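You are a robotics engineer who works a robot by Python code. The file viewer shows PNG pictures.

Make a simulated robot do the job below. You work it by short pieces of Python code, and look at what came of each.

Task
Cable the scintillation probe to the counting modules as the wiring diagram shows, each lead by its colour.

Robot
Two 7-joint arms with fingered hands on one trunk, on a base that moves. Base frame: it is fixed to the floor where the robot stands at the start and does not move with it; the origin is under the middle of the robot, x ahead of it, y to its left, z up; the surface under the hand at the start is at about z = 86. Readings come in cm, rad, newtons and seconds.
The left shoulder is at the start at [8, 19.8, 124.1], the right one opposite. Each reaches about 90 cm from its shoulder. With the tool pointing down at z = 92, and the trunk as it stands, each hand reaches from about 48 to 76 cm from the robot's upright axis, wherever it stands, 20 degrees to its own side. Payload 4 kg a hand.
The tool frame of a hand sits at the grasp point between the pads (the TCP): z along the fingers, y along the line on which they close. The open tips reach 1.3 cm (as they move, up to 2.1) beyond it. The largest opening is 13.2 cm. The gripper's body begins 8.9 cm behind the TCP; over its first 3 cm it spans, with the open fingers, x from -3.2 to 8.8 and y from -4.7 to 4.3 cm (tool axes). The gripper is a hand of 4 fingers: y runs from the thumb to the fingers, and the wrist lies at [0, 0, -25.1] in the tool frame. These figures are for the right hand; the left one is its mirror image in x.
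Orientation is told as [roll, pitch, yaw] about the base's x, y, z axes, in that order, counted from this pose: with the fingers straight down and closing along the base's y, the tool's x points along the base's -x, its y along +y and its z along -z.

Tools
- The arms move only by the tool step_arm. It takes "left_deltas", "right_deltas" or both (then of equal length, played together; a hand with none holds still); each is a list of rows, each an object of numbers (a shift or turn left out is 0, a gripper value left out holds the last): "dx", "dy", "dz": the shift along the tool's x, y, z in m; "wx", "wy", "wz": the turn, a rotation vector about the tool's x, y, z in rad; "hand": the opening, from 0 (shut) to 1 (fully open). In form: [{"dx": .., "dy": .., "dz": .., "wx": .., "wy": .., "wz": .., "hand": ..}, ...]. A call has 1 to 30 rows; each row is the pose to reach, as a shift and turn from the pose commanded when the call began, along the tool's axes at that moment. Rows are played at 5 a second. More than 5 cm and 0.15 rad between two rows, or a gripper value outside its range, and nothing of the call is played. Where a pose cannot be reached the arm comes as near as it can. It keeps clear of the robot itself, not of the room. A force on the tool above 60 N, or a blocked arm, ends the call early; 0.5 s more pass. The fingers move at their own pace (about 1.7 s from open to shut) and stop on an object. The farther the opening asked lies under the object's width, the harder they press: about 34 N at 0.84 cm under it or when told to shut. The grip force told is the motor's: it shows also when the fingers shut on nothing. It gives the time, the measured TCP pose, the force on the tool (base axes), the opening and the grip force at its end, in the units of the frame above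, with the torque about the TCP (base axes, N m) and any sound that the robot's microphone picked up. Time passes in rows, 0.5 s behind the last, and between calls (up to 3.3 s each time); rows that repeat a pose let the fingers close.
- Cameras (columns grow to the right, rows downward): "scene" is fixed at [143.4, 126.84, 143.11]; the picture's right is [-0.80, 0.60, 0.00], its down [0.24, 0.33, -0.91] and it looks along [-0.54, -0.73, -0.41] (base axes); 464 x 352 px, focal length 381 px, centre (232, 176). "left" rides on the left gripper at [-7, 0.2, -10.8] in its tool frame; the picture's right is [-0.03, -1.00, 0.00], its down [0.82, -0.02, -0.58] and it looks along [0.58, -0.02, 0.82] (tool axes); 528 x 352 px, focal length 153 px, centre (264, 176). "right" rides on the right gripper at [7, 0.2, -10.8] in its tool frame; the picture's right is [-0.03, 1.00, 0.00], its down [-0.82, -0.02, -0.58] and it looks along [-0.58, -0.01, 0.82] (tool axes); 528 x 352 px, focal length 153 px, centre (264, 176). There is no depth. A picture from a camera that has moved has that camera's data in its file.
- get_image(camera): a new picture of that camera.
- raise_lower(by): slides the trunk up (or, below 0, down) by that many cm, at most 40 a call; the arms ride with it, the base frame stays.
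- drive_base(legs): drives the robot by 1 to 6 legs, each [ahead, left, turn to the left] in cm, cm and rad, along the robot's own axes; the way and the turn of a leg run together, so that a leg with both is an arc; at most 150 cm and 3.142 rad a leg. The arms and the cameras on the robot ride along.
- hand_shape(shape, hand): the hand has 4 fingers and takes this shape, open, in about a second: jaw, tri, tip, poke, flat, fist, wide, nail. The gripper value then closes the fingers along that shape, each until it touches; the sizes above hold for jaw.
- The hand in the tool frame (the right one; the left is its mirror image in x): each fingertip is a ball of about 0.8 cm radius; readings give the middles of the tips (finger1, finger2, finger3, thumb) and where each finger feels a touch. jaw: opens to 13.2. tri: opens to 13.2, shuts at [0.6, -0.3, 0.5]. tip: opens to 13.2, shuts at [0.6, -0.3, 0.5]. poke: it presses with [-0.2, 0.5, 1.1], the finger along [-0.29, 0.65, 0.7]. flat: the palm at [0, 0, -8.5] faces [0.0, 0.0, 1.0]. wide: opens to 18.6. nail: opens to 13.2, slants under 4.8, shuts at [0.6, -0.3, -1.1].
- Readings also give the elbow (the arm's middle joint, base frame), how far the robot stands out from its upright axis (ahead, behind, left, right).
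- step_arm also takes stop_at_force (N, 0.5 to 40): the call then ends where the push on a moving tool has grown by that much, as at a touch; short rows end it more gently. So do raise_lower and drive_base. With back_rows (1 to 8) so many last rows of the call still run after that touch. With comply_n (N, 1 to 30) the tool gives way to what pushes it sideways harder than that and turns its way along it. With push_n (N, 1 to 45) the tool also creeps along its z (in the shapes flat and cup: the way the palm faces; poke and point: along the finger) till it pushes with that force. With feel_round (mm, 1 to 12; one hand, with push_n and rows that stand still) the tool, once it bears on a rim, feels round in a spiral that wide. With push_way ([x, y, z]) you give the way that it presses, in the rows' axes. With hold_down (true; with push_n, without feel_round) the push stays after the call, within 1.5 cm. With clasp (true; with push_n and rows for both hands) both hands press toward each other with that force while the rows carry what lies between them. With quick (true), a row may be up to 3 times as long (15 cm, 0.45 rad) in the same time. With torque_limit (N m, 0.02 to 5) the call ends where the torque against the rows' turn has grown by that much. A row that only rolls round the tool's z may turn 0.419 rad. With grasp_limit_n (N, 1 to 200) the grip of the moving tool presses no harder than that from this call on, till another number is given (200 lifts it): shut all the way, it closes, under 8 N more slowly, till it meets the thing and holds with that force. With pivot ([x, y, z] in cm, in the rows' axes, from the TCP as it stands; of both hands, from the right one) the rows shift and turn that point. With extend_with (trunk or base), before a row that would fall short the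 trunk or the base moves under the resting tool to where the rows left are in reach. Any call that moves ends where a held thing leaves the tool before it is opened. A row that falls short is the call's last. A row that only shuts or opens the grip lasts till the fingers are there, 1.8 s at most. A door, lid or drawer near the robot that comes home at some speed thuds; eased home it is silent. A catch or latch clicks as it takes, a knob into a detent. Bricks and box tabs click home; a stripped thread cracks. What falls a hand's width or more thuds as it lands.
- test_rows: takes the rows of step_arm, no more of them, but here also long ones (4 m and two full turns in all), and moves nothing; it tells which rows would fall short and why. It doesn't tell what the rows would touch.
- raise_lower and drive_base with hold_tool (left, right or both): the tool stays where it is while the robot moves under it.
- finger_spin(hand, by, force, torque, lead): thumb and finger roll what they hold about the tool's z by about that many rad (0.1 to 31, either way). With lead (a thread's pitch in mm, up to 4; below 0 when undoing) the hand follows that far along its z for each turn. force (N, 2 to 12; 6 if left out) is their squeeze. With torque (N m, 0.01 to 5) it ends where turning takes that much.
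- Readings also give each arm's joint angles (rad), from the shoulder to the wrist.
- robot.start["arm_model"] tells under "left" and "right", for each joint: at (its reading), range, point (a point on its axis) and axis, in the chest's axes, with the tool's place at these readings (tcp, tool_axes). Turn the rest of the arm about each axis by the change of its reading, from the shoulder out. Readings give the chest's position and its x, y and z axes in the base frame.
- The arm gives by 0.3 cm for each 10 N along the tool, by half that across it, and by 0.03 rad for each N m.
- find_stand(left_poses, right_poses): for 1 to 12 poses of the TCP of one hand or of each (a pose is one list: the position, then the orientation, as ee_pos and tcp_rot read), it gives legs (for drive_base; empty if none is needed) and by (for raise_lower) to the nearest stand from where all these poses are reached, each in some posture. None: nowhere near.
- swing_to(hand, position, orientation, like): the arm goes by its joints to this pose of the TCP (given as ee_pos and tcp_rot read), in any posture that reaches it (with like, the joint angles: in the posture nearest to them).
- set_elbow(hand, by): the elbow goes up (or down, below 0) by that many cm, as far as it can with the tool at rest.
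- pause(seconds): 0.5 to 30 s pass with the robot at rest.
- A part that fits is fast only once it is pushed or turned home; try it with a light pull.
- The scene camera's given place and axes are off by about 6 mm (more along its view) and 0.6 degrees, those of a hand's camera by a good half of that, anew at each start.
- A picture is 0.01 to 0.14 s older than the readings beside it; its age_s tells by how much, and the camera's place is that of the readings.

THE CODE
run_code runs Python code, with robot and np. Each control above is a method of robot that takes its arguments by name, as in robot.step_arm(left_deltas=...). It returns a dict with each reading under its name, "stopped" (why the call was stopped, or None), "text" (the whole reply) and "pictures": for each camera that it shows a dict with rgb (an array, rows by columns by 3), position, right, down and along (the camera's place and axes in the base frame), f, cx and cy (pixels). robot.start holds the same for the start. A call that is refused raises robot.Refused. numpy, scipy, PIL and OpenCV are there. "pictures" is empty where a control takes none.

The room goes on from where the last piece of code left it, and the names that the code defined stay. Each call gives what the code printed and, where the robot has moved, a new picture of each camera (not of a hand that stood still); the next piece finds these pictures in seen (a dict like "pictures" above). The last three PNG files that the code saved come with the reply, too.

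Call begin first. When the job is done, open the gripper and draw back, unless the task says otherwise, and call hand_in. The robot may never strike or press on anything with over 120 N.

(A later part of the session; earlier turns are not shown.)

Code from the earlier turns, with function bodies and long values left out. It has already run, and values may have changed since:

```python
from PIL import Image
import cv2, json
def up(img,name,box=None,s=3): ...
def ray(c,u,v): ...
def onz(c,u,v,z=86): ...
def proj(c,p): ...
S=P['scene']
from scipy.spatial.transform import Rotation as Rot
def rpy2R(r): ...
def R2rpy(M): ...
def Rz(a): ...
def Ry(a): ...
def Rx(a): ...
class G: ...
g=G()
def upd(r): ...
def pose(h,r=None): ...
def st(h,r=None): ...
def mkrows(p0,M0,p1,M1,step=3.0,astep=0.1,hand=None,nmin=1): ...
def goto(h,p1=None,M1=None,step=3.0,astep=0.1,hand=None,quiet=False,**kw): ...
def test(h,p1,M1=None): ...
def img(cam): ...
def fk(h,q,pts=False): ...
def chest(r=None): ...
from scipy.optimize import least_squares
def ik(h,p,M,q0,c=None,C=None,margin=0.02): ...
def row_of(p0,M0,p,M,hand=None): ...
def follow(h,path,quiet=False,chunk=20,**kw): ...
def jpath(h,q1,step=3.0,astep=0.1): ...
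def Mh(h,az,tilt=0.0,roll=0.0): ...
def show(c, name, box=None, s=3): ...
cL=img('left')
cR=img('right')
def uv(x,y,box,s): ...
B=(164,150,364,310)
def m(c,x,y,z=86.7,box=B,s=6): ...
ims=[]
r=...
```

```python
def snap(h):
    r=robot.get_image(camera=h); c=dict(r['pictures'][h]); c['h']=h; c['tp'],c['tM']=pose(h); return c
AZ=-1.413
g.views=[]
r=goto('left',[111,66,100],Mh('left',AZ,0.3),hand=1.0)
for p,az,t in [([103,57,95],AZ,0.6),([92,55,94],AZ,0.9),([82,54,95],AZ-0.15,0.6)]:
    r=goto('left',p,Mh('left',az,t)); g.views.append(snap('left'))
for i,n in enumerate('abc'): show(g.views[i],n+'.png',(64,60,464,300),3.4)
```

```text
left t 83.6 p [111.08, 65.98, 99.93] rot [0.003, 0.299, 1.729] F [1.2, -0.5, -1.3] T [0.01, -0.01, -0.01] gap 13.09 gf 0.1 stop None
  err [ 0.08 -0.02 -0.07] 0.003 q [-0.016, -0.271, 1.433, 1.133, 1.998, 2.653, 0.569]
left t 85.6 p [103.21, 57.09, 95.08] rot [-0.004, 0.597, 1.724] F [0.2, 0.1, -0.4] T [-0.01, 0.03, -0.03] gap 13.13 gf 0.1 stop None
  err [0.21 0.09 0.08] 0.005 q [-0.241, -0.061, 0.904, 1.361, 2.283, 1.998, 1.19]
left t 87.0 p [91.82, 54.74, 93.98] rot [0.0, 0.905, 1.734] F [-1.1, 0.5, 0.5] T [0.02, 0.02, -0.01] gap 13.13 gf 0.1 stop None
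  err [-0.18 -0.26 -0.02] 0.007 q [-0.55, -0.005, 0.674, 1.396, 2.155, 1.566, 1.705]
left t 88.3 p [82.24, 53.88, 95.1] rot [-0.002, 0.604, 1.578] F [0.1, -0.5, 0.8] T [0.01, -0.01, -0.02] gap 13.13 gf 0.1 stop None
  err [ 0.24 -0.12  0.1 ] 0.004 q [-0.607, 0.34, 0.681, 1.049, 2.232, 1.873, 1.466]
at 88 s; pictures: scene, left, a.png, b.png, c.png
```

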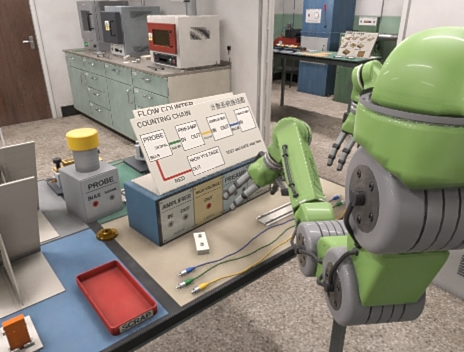

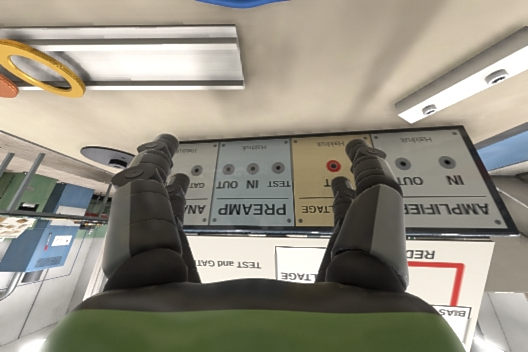

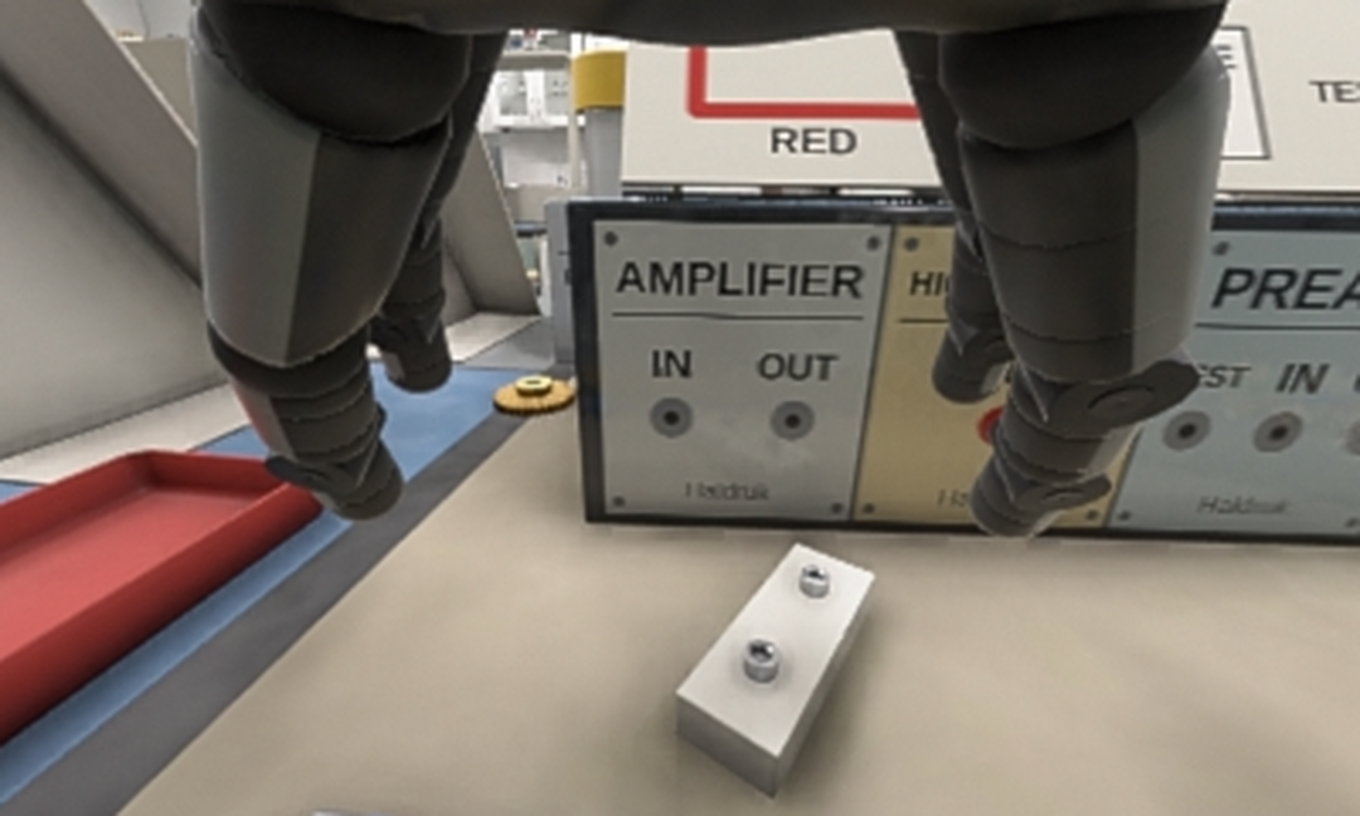

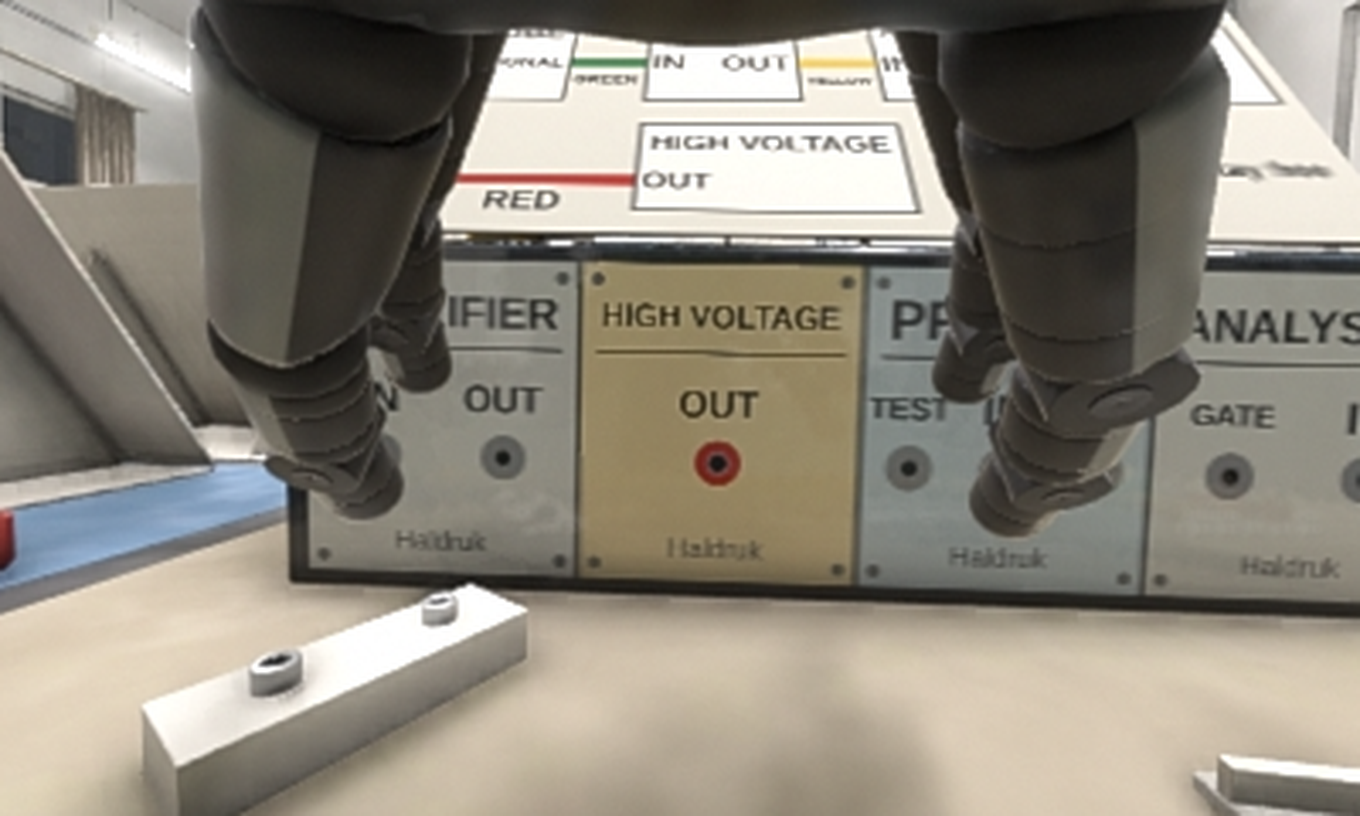

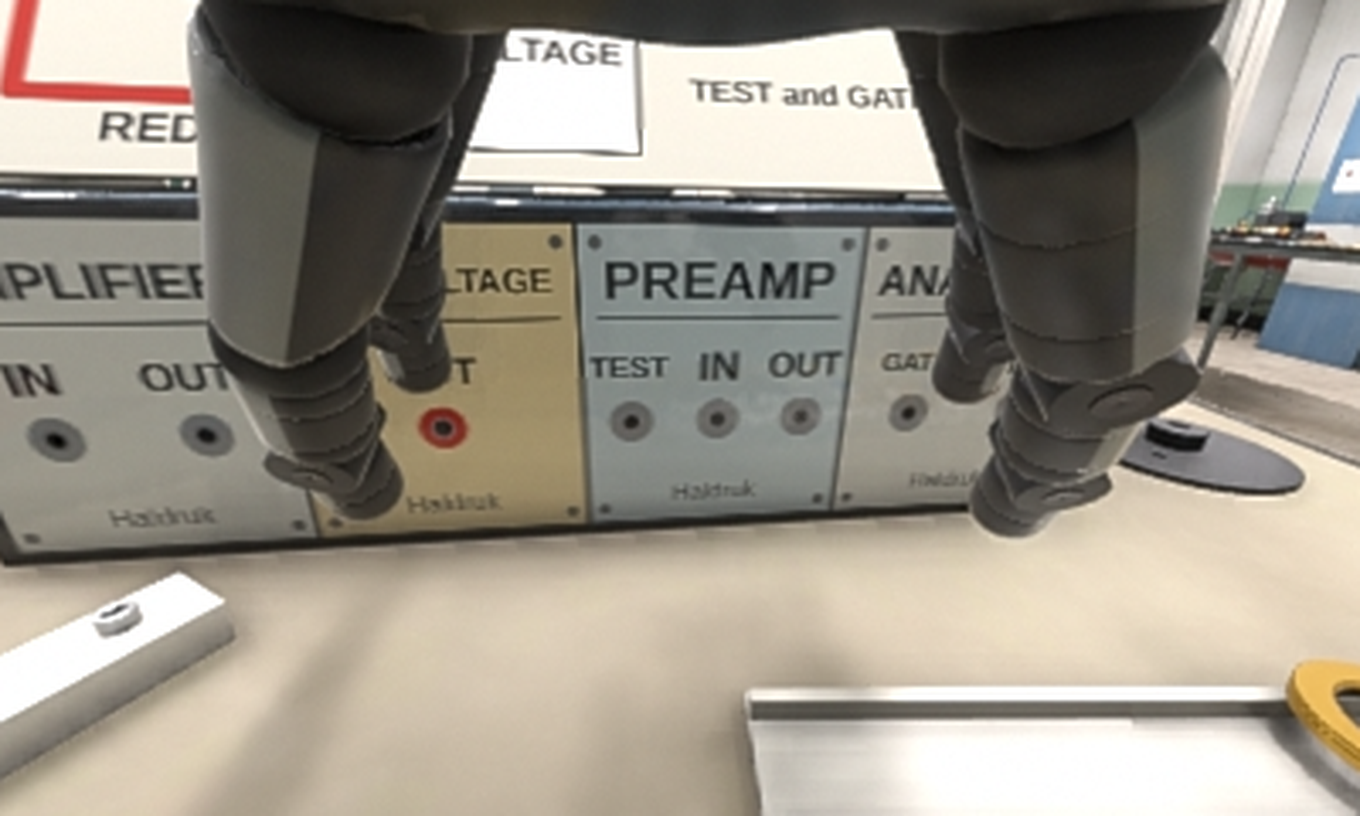

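```python
r=goto('left',[88,58,100],Mh('left',AZ-0.5,0.5),quiet=True); g.views.append(snap('left'))
r=goto('left',[98,58,100],Mh('left',AZ+0.5,0.3),quiet=True); g.views.append(snap('left'))
r=goto('left',[100,58,101],Mh('left',AZ,0.5,0.45),quiet=True); g.views.append(snap('left'))
r=goto('left',[112,60,103],Mh('left',AZ-0.3,0.5),quiet=True); g.views.append(snap('left'))
r=goto('left',[121,52,101],Mh('left',AZ-0.25,0.6)); g.views.append(snap('left'))
r=goto('right',[62,56,100],Mh('right',AZ+0.3,0.4),quiet=True); g.views.append(snap('right'))
r=goto('right',[69,51,95],Mh('right',AZ,0.7),quiet=True); g.views.append(snap('right'))
r=goto('right',[79,53,95],Mh('right',AZ+0.2,0.6),quiet=True); g.views.append(snap('right'))
r=goto('right',[82,57,100],Mh('right',AZ-0.4,0.4),quiet=True); g.views.append(snap('right'))
r=goto('right',[88,56,100],Mh('right',AZ+0.3,0.5,-0.4),quiet=True); g.views.append(snap('right'))
r=goto('right',[95,56,97],Mh('right',AZ+0.3,0.7)); g.views.append(snap('right'))
r=goto('right',[66,62,104],Mh('right',AZ,0.3))
def sheet(cs,name,nc=3,s=1.0):
    ims=[np.rot90(c['rgb'],2) for c in cs]
    while len(ims)%nc: ims.append(np.zeros_like(ims[0]))
    up(np.vstack([np.hstack(ims[i:i+nc]) for i in range(0,len(ims),nc)]),name,None,s)
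sheet(g.views[3:],'a.png')
show(g.views[7],'b.png',(64,40,464,280),3.4)
```

```text
left t 98.1 p [120.75, 52.23, 101.09] rot [0.006, 0.601, 1.481] F [-0.1, 0.5, -0.4] T [0.01, -0.02, 0.01] gap 13.13 gf 0.1 stop None
  err [-0.25  0.23  0.09] 0.005 q [0.244, 0.215, 0.92, 1.108, 2.669, 2.058, 0.583]
right t 109.7 p [94.78, 56.03, 96.89] rot [0.0, -0.698, -1.112] F [-0.4, -0.4, -0.2] T [0.03, 0.0, 0.0] gap 13.22 gf 0.1 stop None
  err [-0.22  0.03 -0.11] 0.002 q [-0.394, -0.002, 0.911, 1.272, 2.594, 1.787, 1.002]
right t 112.5 p [65.98, 62.01, 103.83] rot [0.003, -0.301, -1.411] F [-0.5, -0.9, -0.2] T [-0.01, 0.01, 0.02] gap 13.22 gf 0.0 stop None
  err [-0.02  0.01 -0.17] 0.004 q [0.166, -0.145, 1.56, 0.887, 2.094, 2.69, 0.206]
at 112 s; pictures: scene, right, left, a.png, b.png
```

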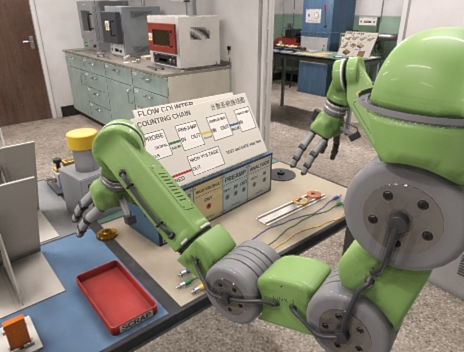

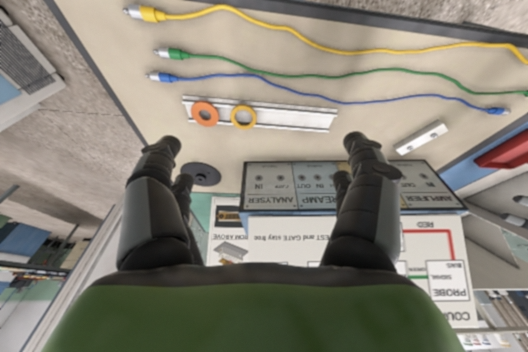

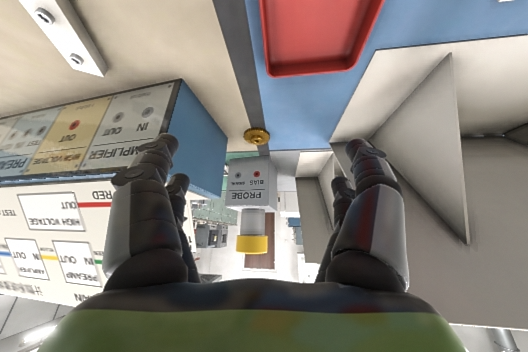

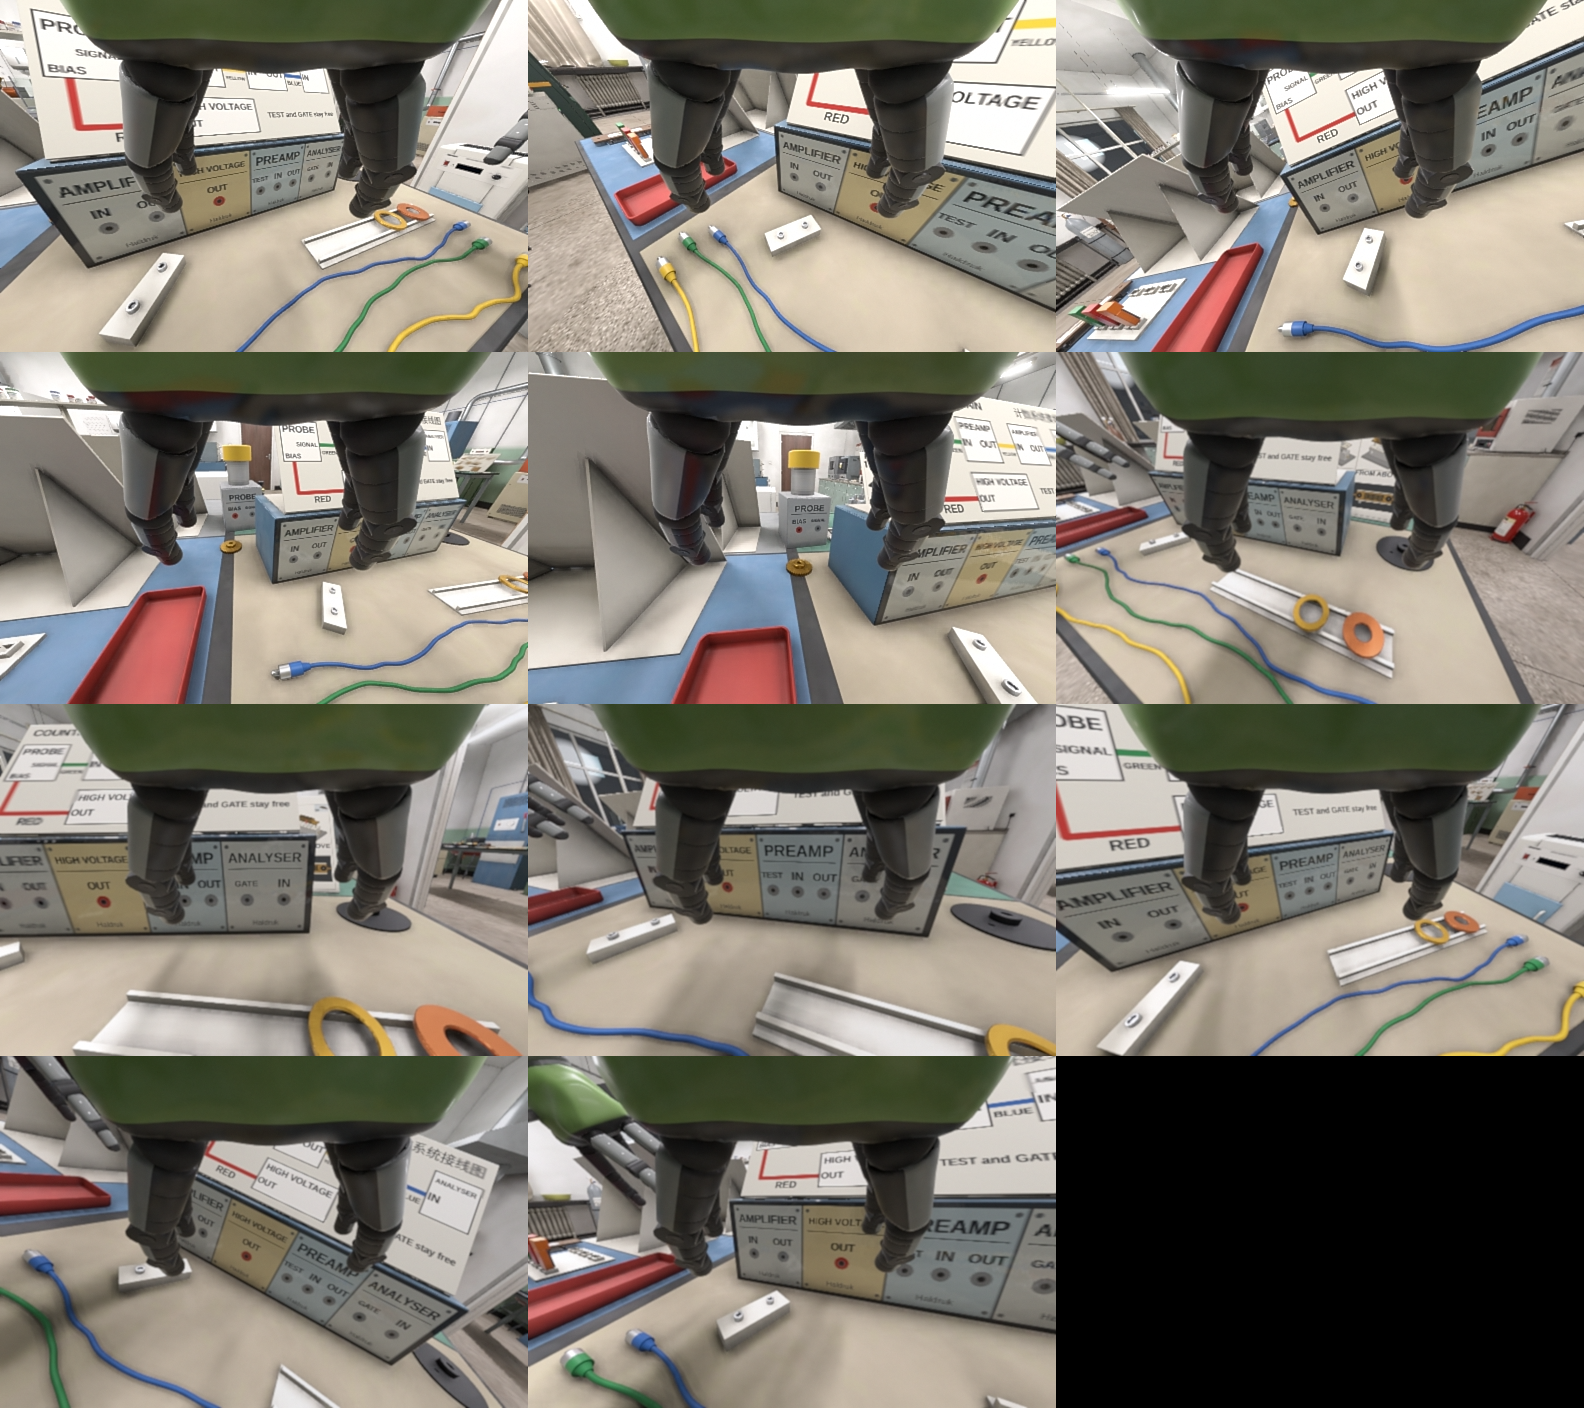

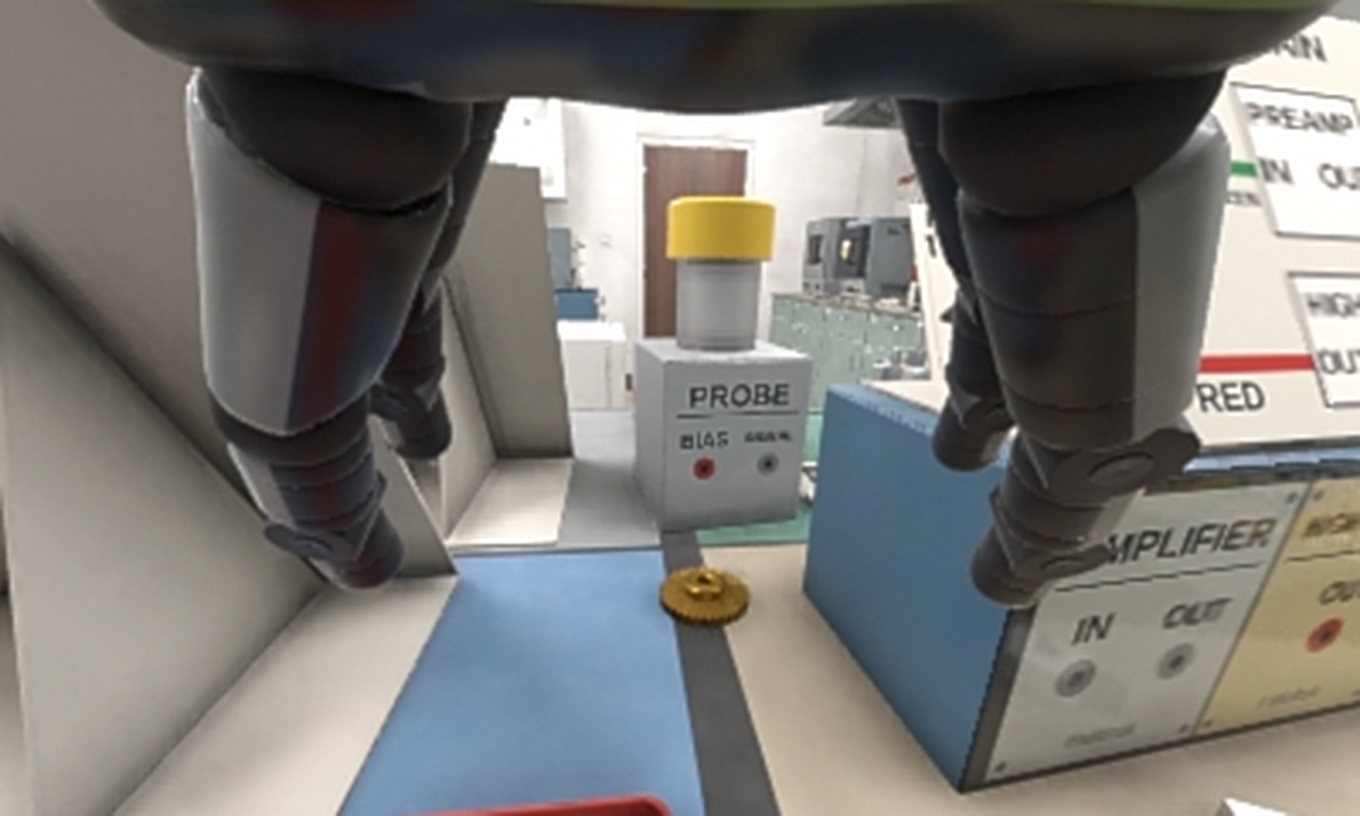

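```python
def tri(obs):
    A=np.zeros((3,3)); b=np.zeros(3)
    for c,(u,v) in obs:
        o,d=ray(c,u,v); Pm=np.eye(3)-np.outer(d,d); A+=Pm; b+=Pm@o
    X=np.linalg.solve(A,b); return X,[np.linalg.norm(proj(c,X)-np.array(p)).round(1) for c,p in obs]
V=g.views; B3=(64,60,464,300)
def U(x,y): return uv(x,y,B3,3.4)
man={'AIN':[(0,671,417),(2,57,440)],'AOUT':[(0,792,420),(1,502,458),(2,207,435)],'HV':[(1,717,463),(2,443,428)],
'TEST':[(0,1187,430),(1,908,468),(2,632,421)],'PIN':[(0,1278,432),(2,717,418)],'GATE':[(1,1230,476),(2,908,412)]}
X={}
for k,o in man.items():
    X[k],e=tri([(V[i],U(x,y)) for i,x,y in o]); print(k,X[k].round(2),e)
X['POUT']=2*X['PIN']-X['TEST']; X['NIN']=X['GATE']+X['AOUT']-X['AIN']
from scipy import ndimage as ndi
def darkblob(c,p,rad_cm=0.45,search=3):
    u,v=proj(c,p); dist=np.dot(np.array(p)-c['position'],c['along'])
    if dist<3 or not(8<u<520 and 8<v<344): return None
    s=c['f']/dist
    I=c['rgb'].astype(float).max(2)
    Gs=ndi.gaussian_filter(I,max(0.6,0.2*s))
    i0,j0=int(v),int(u)
    w=Gs[i0-search:i0+search+1,j0-search:j0+search+1]
    a,b=np.unravel_index(w.argmin(),w.shape); i0+=a-search; j0+=b-search
    if a in(0,2*search) or b in (0,2*search): return None
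    uu,vv=j0+0.5,i0+0.5; Rr=max(2.0,rad_cm*s*1.3)
    yy,xx=np.mgrid[0:I.shape[0],0:I.shape[1]]+0.5
    for it in range(5):
        d=np.hypot(xx-uu,yy-vv); mk=d<Rr; ring=(d>=Rr)&(d<Rr+1.5)
        bg=np.median(I[ring]); lo=I[mk].min()
        if bg-lo<20 or np.percentile(I[ring],10)<lo+0.45*(bg-lo): return None
        wgt=np.clip(bg-I-0.25*(bg-lo),0,None)*mk
        uu=(wgt*xx).sum()/wgt.sum(); vv=(wgt*yy).sum()/wgt.sum()
    return np.array([uu,vv])
obs=[]
for i,c in enumerate(V):
    s=''
    for k in X:
        q=darkblob(c,X[k],search=5)
        if q is not None: obs.append((i,k,q)); s+=f" {k}{(q-proj(c,X[k])).round(1)}"
    print(i,c['h'],s)
```

```text
AIN [105.13  49.18  91.66] [np.float64(0.6), np.float64(0.7)]
AOUT [100.17  48.31  91.54] [np.float64(0.2), np.float64(1.1), np.float64(1.5)]
HV [91.6  47.22 91.6 ] [np.float64(1.0), np.float64(1.0)]
TEST [84.24 45.89 91.5 ] [np.float64(0.4), np.float64(0.9), np.float64(1.0)]
PIN [80.74 45.39 91.55] [np.float64(0.6), np.float64(0.6)]
GATE [72.19 44.2  91.56] [np.float64(1.1), np.float64(0.8)]
0 left  AIN[-0.1 -0.8] AOUT[-0.1 -0.5] TEST[ 0.2 -0.7] PIN[-0.3 -0.9] GATE[ 1.2 -0.9] POUT[-0.5 -1.3]
1 left  AOUT[-1.  -0.9] HV[-0.7 -1. ] TEST[-1.1 -0.7] GATE[-1.1 -0.9] NIN[-2.3 -0.3]
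2 left  AIN[0.1 0.4] AOUT[1.2 0.8] HV[0.5 0.8] TEST[0.6 0.6] PIN[-0.1  0.2] GATE[0.3 0.2] POUT[-0.9 -0.1]
3 left  AIN[0.1 0.1] AOUT[ 0.6 -0. ] HV[0.9 0. ] TEST[ 0.4 -0.3] PIN[-0.1 -0.3] GATE[ 0.6 -0.6] POUT[-0.4 -0.3] NIN[-0.2 -0.3]
4 left  AIN[-2.4  0.1] AOUT[-1.7  0.1] TEST[-2.   0.2] PIN[-3.1 -0.3] POUT[-4.  -0.9]
5 left  AIN[-1.3 -0.4] AOUT[-1.2 -0.5] PIN[-0.9 -1.4] GATE[ 0.9 -2.1] POUT[-1.5 -1.5]
6 left  AIN[-1.1 -0.8] AOUT[-1.4 -0.7] GATE[-0.1 -1. ] NIN[-1.  -0.9]
7 left  AIN[-1.3 -1.4] AOUT[-1.7 -0.9] HV[ 0.3 -0.1] TEST[-1.5 -1.2] PIN[-0.9 -2.1] POUT[-1.4 -1.7]
8 right  AIN[-1.9 -1.5] PIN[ 0.4 -1.9] GATE[ 1.2 -1.8] POUT[ 0.3 -2.1] NIN[ 1.8 -1.8]
9 right  AOUT[-0.1 -0.7] HV[-0.1 -0.8] PIN[ 1.7 -1.6] GATE[ 2.5 -1.8] POUT[ 1.3 -1.9] NIN[ 2.7 -1.6]
10 right  HV[-0.1 -1.9] TEST[ 1.9 -2.3] PIN[ 1.5 -2.7] GATE[ 3.2 -3.1] POUT[ 1.3 -3.4]
11 right  AIN[-2.5 -1.2] AOUT[-0.5 -1.8] TEST[ 1.3 -2.7] PIN[ 1.  -2.7] GATE[ 1.6 -2.8] POUT[ 0.6 -3. ] NIN[ 1.  -2.5]
12 right  AOUT[-0.9 -0.3] HV[0.2 0.3] TEST[ 1.1 -0. ] PIN[ 1.  -0.4] GATE[ 2.1 -0. ] POUT[ 0.7 -0.9] NIN[ 1.4 -0.6]
13 right  AIN[-1.5 -1.8] AOUT[-0.4 -1.6] HV[ 1.  -1.6] TEST[ 1.8 -2.2] PIN[ 1.6 -2.7] POUT[ 1.4 -3.5]
at 112 s; pictures: none, as the robot has not moved
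```

```python
names=['AIN','AOUT','HV','TEST','PIN','POUT','GATE','NIN']
def camM(c): return np.array([c['right'],c['down'],c['along']]).T
def cc(c,cal=None):
    cal=g.cal[c['h']] if cal is None else cal
    M=camM(c); U_,_,Vt=np.linalg.svd(M); M=U_@Vt
    M2=M@Rot.from_rotvec(cal[3:6]).as_matrix()
    d=dict(c); d['position']=np.array(c['position'])+M@cal[:3]; d['right'],d['down'],d['along']=M2.T
    return d
def unpack(x):
    e=np.array([np.cos(x[3]),np.sin(x[3]),0])
    S_={k:x[:3]-e*s for k,s in zip(names,np.r_[0,x[4:11]])}
    return S_,{'left':x[11:17],'right':x[17:23]},x[23:].reshape(-1,6)
def res(x):
    S_,cal,pv=unpack(x); out=[]
    cs=[cc(c,cal[c['h']]+pv[i]) for i,c in enumerate(V)]
    for i,k,q in obs: out+=list((proj(cs[i],S_[k])-q)/0.25)
    for h in cal: out+=list(cal[h][:3]/0.35)+list(cal[h][3:]/0.007)
    out+=list((pv[:,:3]/0.03).ravel())+list((pv[:,3:]/0.0015).ravel())
    return np.array(out)
x0=np.r_[X['AIN'],0.15,[np.linalg.norm(X[k]-X['AIN']) for k in names[1:]],np.zeros(12+6*len(V))]
s=least_squares(res,x0,loss='soft_l1')
SK,g.cal,pv=unpack(s.x)
for k in SK: print(k,SK[k].round(2))
print(s.x[3:11].round(3)); print({h:v.round(4) for h,v in g.cal.items()})
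print('pv',pv.std(0).round(4))
rr=res(s.x)[:2*len(obs)]*0.25; print(rr.std(),np.abs(rr).max())
cov=np.linalg.inv(s.jac.T@s.jac); print(np.sqrt(np.diag(cov))[:23].round(4))
for c in (V[0],V[9]): print(c['h'],c['tM'].T@(c['position']-c['tp']),(c['tM'].T@camM(c)).T.round(4))
```

```text
AIN [105.15  48.94  91.53]
AOUT [100.23  48.22  91.53]
HV [91.83 46.99 91.53]
TEST [84.52 45.92 91.53]
PIN [80.97 45.4  91.53]
POUT [77.41 44.88 91.53]
GATE [72.56 44.17 91.53]
NIN [67.61 43.45 91.53]
[ 0.145  4.976 13.461 20.849 24.44  28.035 32.94  37.941]
{'left': array([ 0.3171, -0.0546,  0.329 , -0.0038, -0.0043, -0.0019]), 'right': array([ 0.0309,  0.1325, -0.0295, -0.008 ,  0.0009, -0.0046])}
pv [0.0472 0.0271 0.0135 0.0019 0.001  0.0006]
0.12358134307085615 0.6127957276734008
[0.0657 0.0638 0.0773 0.0018 0.0193 0.0266 0.0332 0.0368 0.0409 0.0493
 0.0585 0.0615 0.0921 0.0666 0.0027 0.0015 0.0011 0.0674 0.1032 0.0697
 0.0035 0.0016 0.0012]
left [ -6.97960281   0.06017481 -10.69368148] [[-0.0281 -0.9996 -0.0011]
 [ 0.8153 -0.0223 -0.5786]
 [ 0.5783 -0.017   0.8157]]
right [  6.88970413   0.29145131 -10.99066118] [[-0.0256  0.9997 -0.0015]
 [-0.8146 -0.0216 -0.5795]
 [-0.5794 -0.0136  0.8149]]
at 112 s; pictures: none, as the robot has not moved
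```

```python
AZ=-np.pi/2+0.145
for c in V: print(c['h'],(c['tM'].T@(c['position']-c['tp'])).round(2),end='; ')
r=robot.get_image(camera='left'); print(); print(r.keys()); print(r['text'])
show(V[6],'a.png',(0,60,400,330),3.5)
show(V[7],'b.png',(0,0,528,352),2.7)
show(g.sv[2],'c.png',(0,60,400,330),3.5)
```

```text
left [ -6.98   0.06 -10.69]; left [ -7.03   0.27 -10.86]; left [ -6.94   0.33 -10.95]; left [ -7.06   0.13 -10.83]; left [ -6.98   0.36 -10.87]; left [ -6.97   0.31 -10.84]; left [ -6.94   0.46 -10.71]; left [ -6.93   0.19 -10.77]; right [  6.95   0.21 -10.97]; right [  6.89   0.29 -10.99]; right [  7.06   0.32 -10.75]; right [  6.94   0.2  -10.84]; right [  6.8    0.2  -10.92]; right [  6.84   0.29 -10.89]; 
dict_keys(['stopped', 'text', 'taken', 'pictures'])
taken
at 112 s; pictures: a.png, b.png, c.png
```

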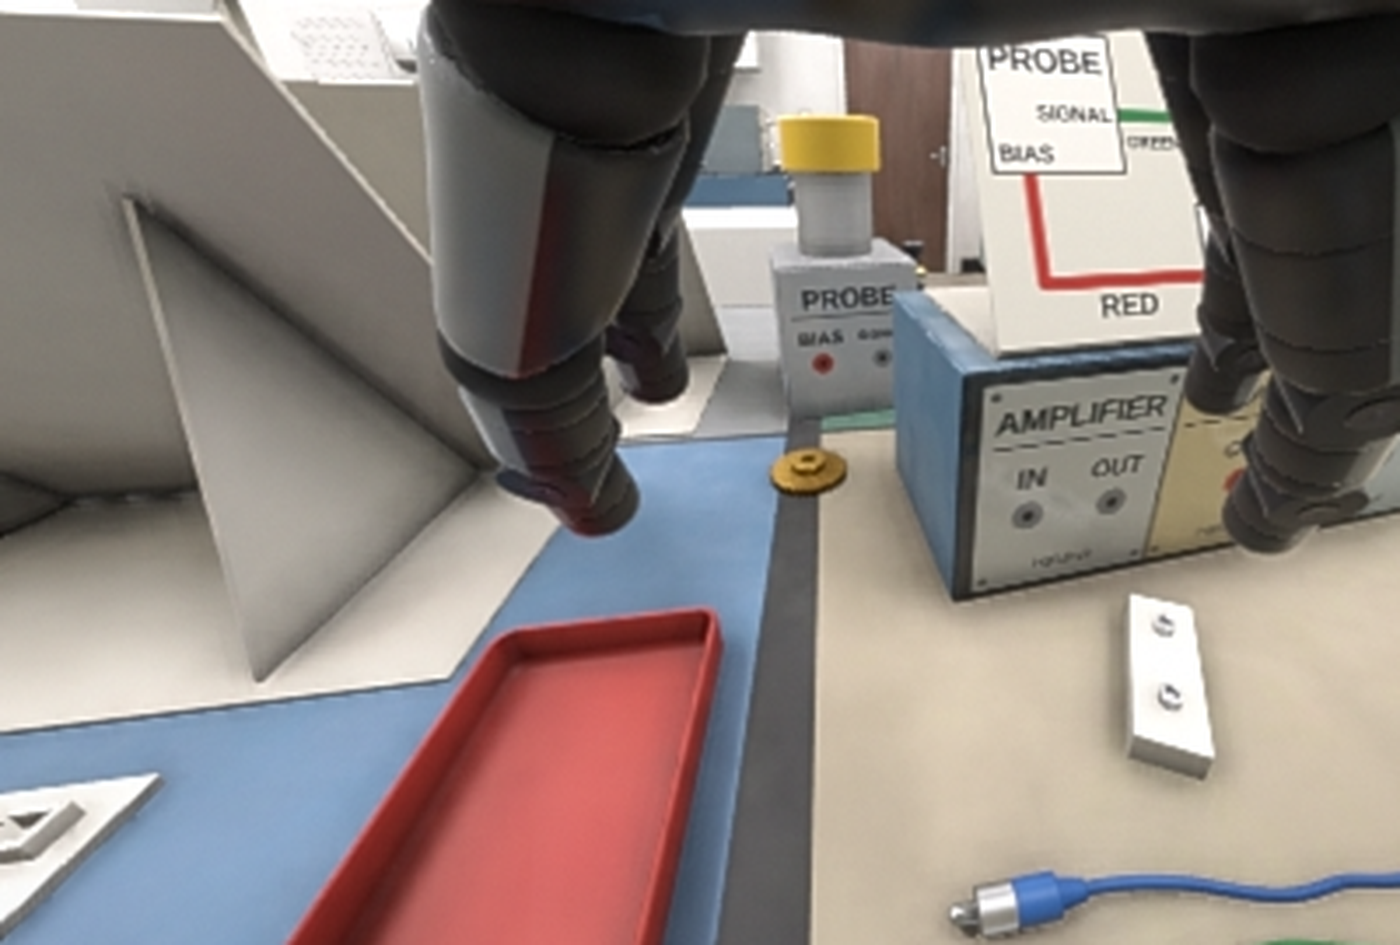

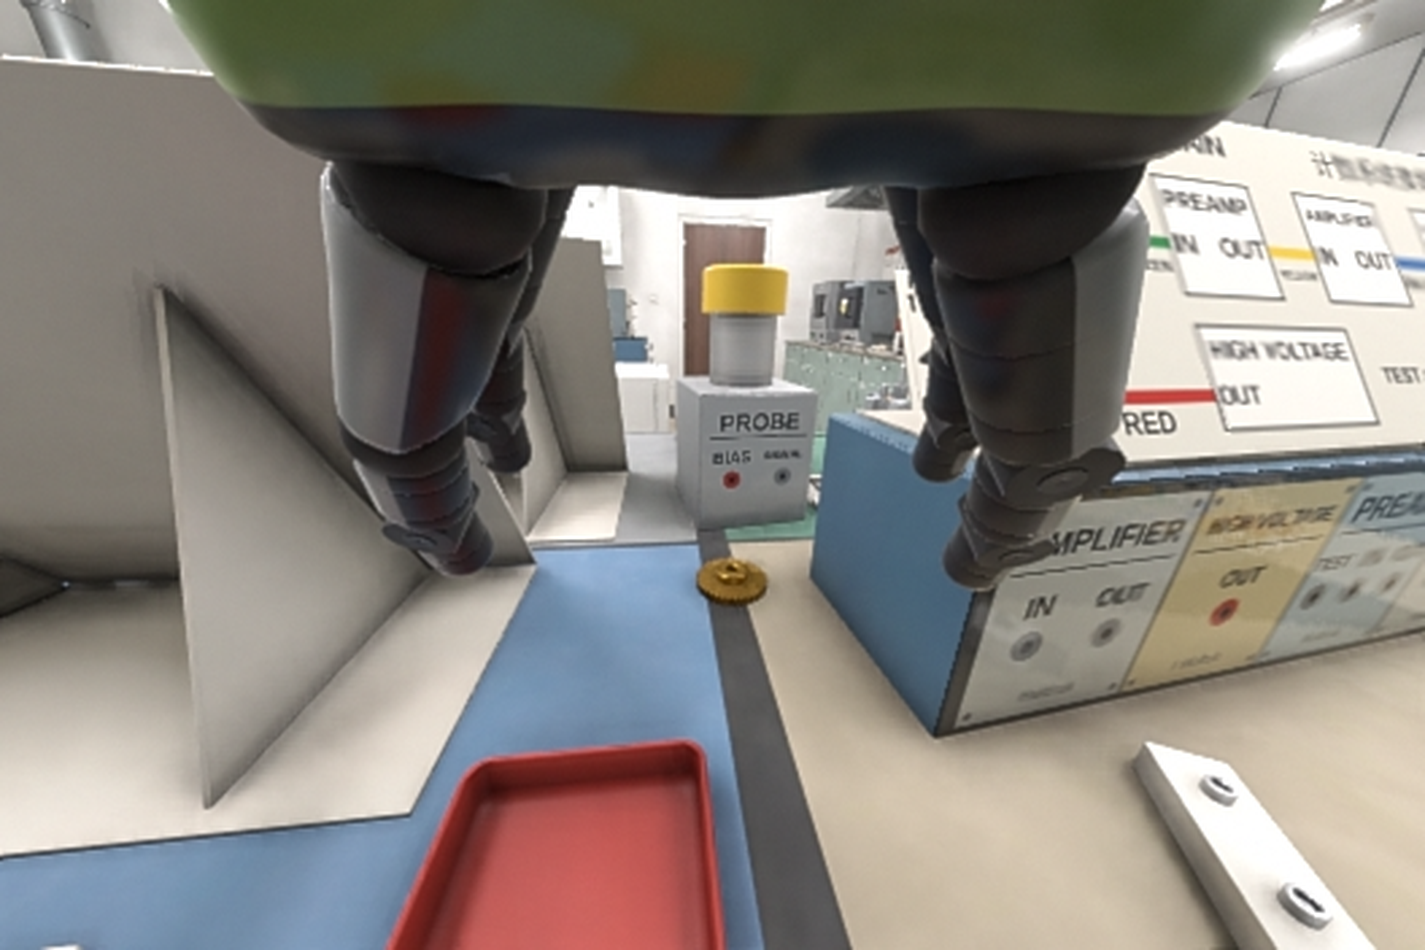

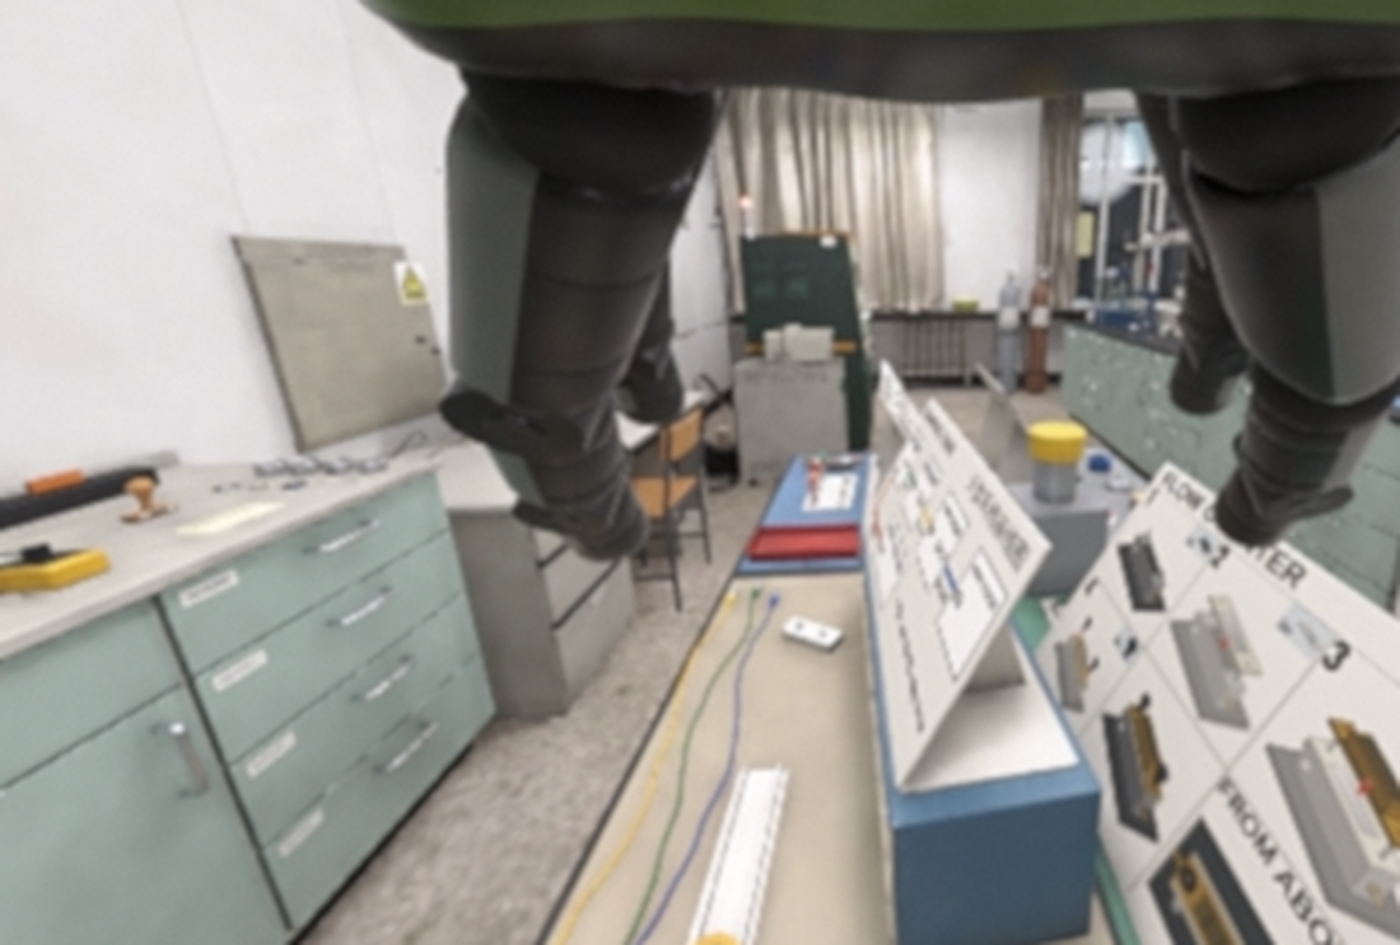

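```python
def snap(h,wait=True):
    if wait: upd(robot.pause(seconds=0.5))
    r=robot.get_image(camera=h); c=dict(r['pictures'][h]); c['h']=h; c['tp'],c['tM']=pose(h); return cc(c)
c6,c7=cc(V[6]),cc(V[7])
def U6(x,y): return uv(x,y,(0,60),3.5)
def U7(x,y): return uv(x,y,(0,0),2.7)
def US(x,y): return (x/3,y/3)
# scene camera correction from the sockets
S['h']='scene'
sob={'AIN':(110+425/7,80+1007/7),'AOUT':(110+530/7,80+958/7),'HV':(110+691/7,80+882/7),'TEST':(110+822/7,80+819/7),'PIN':(110+879/7,80+791/7),'POUT':(110+936/7,80+766/7),'GATE':(110+1009/7,80+731/7),'NIN':(110+1079/7,80+696/7)}
ex=[((US(543,918)),m(cc(dict(g.pl[0],h='left')),336,725,86)),((US(322,700)),onz(c7,*U7(731,580),86.5))]
def rs(x):
    c=cc(S,x); return np.r_[np.ravel([proj(c,SK[k])-sob[k] for k in sob])/0.3,np.ravel([proj(c,p)-q for q,p in ex])/0.7,x[:3]/0.7,x[3:]/0.012]
s=least_squares(rs,np.zeros(6)); g.cal['scene']=s.x; print(s.x.round(4),s.fun.round(1)); Sc=cc(S)
T={'BIAS':[(c6,U6(823,364)),(c7,U7(731,479)),(Sc,(40+445/8,110+751/8))],
'SIG':[(c6,U6(882,358)),(c7,U7(782,476)),(Sc,(40+577/8,110+697/8))],
'probe_FL_top':[(c7,U7(700,391)),(Sc,(40+325/8,110+570/8))],
'probe_FR_top':[(c7,U7(816,389)),(Sc,(40+620/8,110+462/8))],
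'probe_FL_bot':[(c7,U7(699,529)),(Sc,(40+378/8,110+912/8))],
'probe_FR_bot':[(c7,U7(805,519)),(Sc,(40+663/8,110+790/8))],
'cap_top':[(c7,U7(745,266)),(Sc,(40+335/8,110+182/8))],
'crate_BL_top':[(c6,U6(894,294)),(c7,U7(829,412)),(Sc,(110+100/7,80+722/7))],
'crate_BL_bot':[(c6,U6(897,470)),(c7,U7(811,574)),(Sc,(110+138/7,80+1022/7))],
'crate_FL_bot':[(c6,U6(955,601)),(c7,U7(936,737)),(Sc,(110+352/7,80+1165/7))],
'crate_FL_top':[(c6,U6(965,375)),(Sc,(110+322/7,80+848/7))],
'card_BL':[(c6,U6(997,353)),(Sc,(110+345/7,80+803/7))],
'card_TL':[(cc(g.sv[4]|{'h':'left'}),uv(333,171,(100,70),3.3)),(Sc,(110+138/7,80+277/7))],
'card2_top':[(c6,U6(222,15)),(Sc,US(105,530))],
'card2_base':[(c6,U6(449,678)),(c7,U7(411,814)),(Sc,US(195,872))],
'card2_base2':[(c7,U7(534,564)),(Sc,US(122,752))],
'gear':[(c6,U6(808,472)),(c7,U7(731,580)),(Sc,US(322,700))],
}
OB={}
for k,o in T.items():
    OB[k],e=tri(o); print(k,OB[k].round(1),[float(a) for a in e])
```

```text
[-0.347  -0.3295 -0.7419 -0.0031  0.0074  0.0123] [ 0.5 -0.3 -0.2 -0.3  0.5 -0.7 -0.6  0.3  0.1  0.5 -0.2 -0.3  0.  -0.2
  0.5  0.5 -0.8  0.2 -0.6  1.2 -0.5 -0.5 -1.1 -0.3  0.6  1. ]
BIAS [116.8  25.2  91.3] [0.3, 0.6, 0.2]
SIG [111.4  24.2  91.3] [0.2, 0.2, 0.1]
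probe_FL_top [120.3  27.8 100.5] [0.2, 0.1]
probe_FR_top [108.9  24.8 100.4] [0.6, 0.6]
probe_FL_bot [120.1  25.2  85.8] [0.3, 0.3]
probe_FR_bot [108.6  24.2  86.4] [0.2, 0.2]
cap_top [115.7  20.  111.3] [0.0, 0.0]
crate_BL_top [111.1  35.  100. ] [0.7, 1.5, 0.5]
crate_BL_bot [110.9  34.2  85.8] [1.3, 1.3, 0.3]
crate_FL_bot [108.8  49.1  86.1] [0.2, 0.4, 0.1]
crate_FL_top [109.   49.8  99.9] [0.5, 0.3]
card_BL [107.1  47.8 100.2] [0.0, 0.0]
card_TL [108.7  38.6 117.9] [0.2, 0.1]
card2_top [133.4  47.1 112.4] [0.2, 0.1]
card2_base [133.5  51.1  85.9] [0.8, 1.1, 0.0]
card2_base2 [134.3  32.7  86.7] [0.1, 0.0]
gear [117.8  35.3  86.5] [0.6, 0.5, 0.7]
at 112 s; pictures: none, as the robot has not moved
```

```python
r=goto('left',[112,64,106],Mh('left',AZ-0.15,0.35),quiet=True)
r=goto('right',[55,62,106],Mh('right',AZ,0.2),quiet=True)
r=goto('left',[86,58,108],Mh('left',-np.pi/2,0.2))
cT=snap('left')
def ortho(c,x0,x1,y0,y1,z=86.2,s=15):
    xs=np.arange(x1,x0,-1/s); ys=np.arange(y0,y1,1/s)
    XX,YY=np.meshgrid(xs,ys); Q=np.stack([XX,YY,np.full_like(XX,z)],-1)-c['position']
    zz=Q@c['along']; u=c['cx']+c['f']*(Q@c['right'])/zz-0.5; v=c['cy']+c['f']*(Q@c['down'])/zz-0.5
    u[zz<1]=-10
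    return cv2.remap(c['rgb'],u.astype(np.float32),v.astype(np.float32),cv2.INTER_CUBIC),xs,ys
def orthoshow(c,name,x0,x1,y0,y1,z=86.2,s=15,grid=5):
    im,xs,ys=ortho(c,x0,x1,y0,y1,z,s); im=im.copy()
    for x in np.arange(np.ceil(x0/grid)*grid,x1,grid):
        j=int(round((x1-x)*s)); cv2.putText(im,f'{x:g}',(j-12,12),0,0.45,(255,0,255),1)
        for y in np.arange(np.ceil(y0/grid)*grid,y1,grid):
            i=int(round((y-y0)*s)); cv2.drawMarker(im,(j,i),(255,0,255),0,5,1)
    for y in np.arange(np.ceil(y0/grid)*grid,y1,grid): cv2.putText(im,f'{y:g}',(0,int((y-y0)*s)+4),0,0.45,(255,0,255),1)
    if name: Image.fromarray(im).save(name)
    return im
orthoshow(cT,'a.png',42,122,40,75,s=18)
im,xs,ys=ortho(cT,42,122,55,73,s=10); f=im.astype(float)
sc={'green':f[...,1]-np.maximum(f[...,0],f[...,2]),'blue':f[...,2]-f[...,0]-10,'yellow':(f[...,0]+f[...,1])/2-f[...,2]-55}
for k,a in sc.items():
    w=np.clip(a-8,0,None); ok=w.sum(0)>10
    yy=(w*ys[:,None]).sum(0)[ok]/w.sum(0)[ok]; xx=xs[ok]; yy=ndi.gaussian_filter1d(yy,4,mode='nearest')
    print(k,xx.min().round(1),xx.max().round(1),'len',np.hypot(np.diff(xx),np.diff(yy)).sum().round(1))
```

```text
left t 118.6 p [85.91, 58.18, 108.08] rot [-0.002, 0.196, 1.572] F [0.0, -0.1, 0.0] T [0.03, -0.01, 0.0] gap 13.13 gf 0.1 stop None
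  err [-0.09  0.18  0.08] 0.005 q [-0.494, 0.635, 0.997, 0.593, 1.806, 2.796, 0.731]
green 52.3 112.5 len 61.0
blue 49.7 120.6 len 80.8
yellow 50.5 86.4 len 54.0
at 119 s; pictures: scene, right, left, a.png
```

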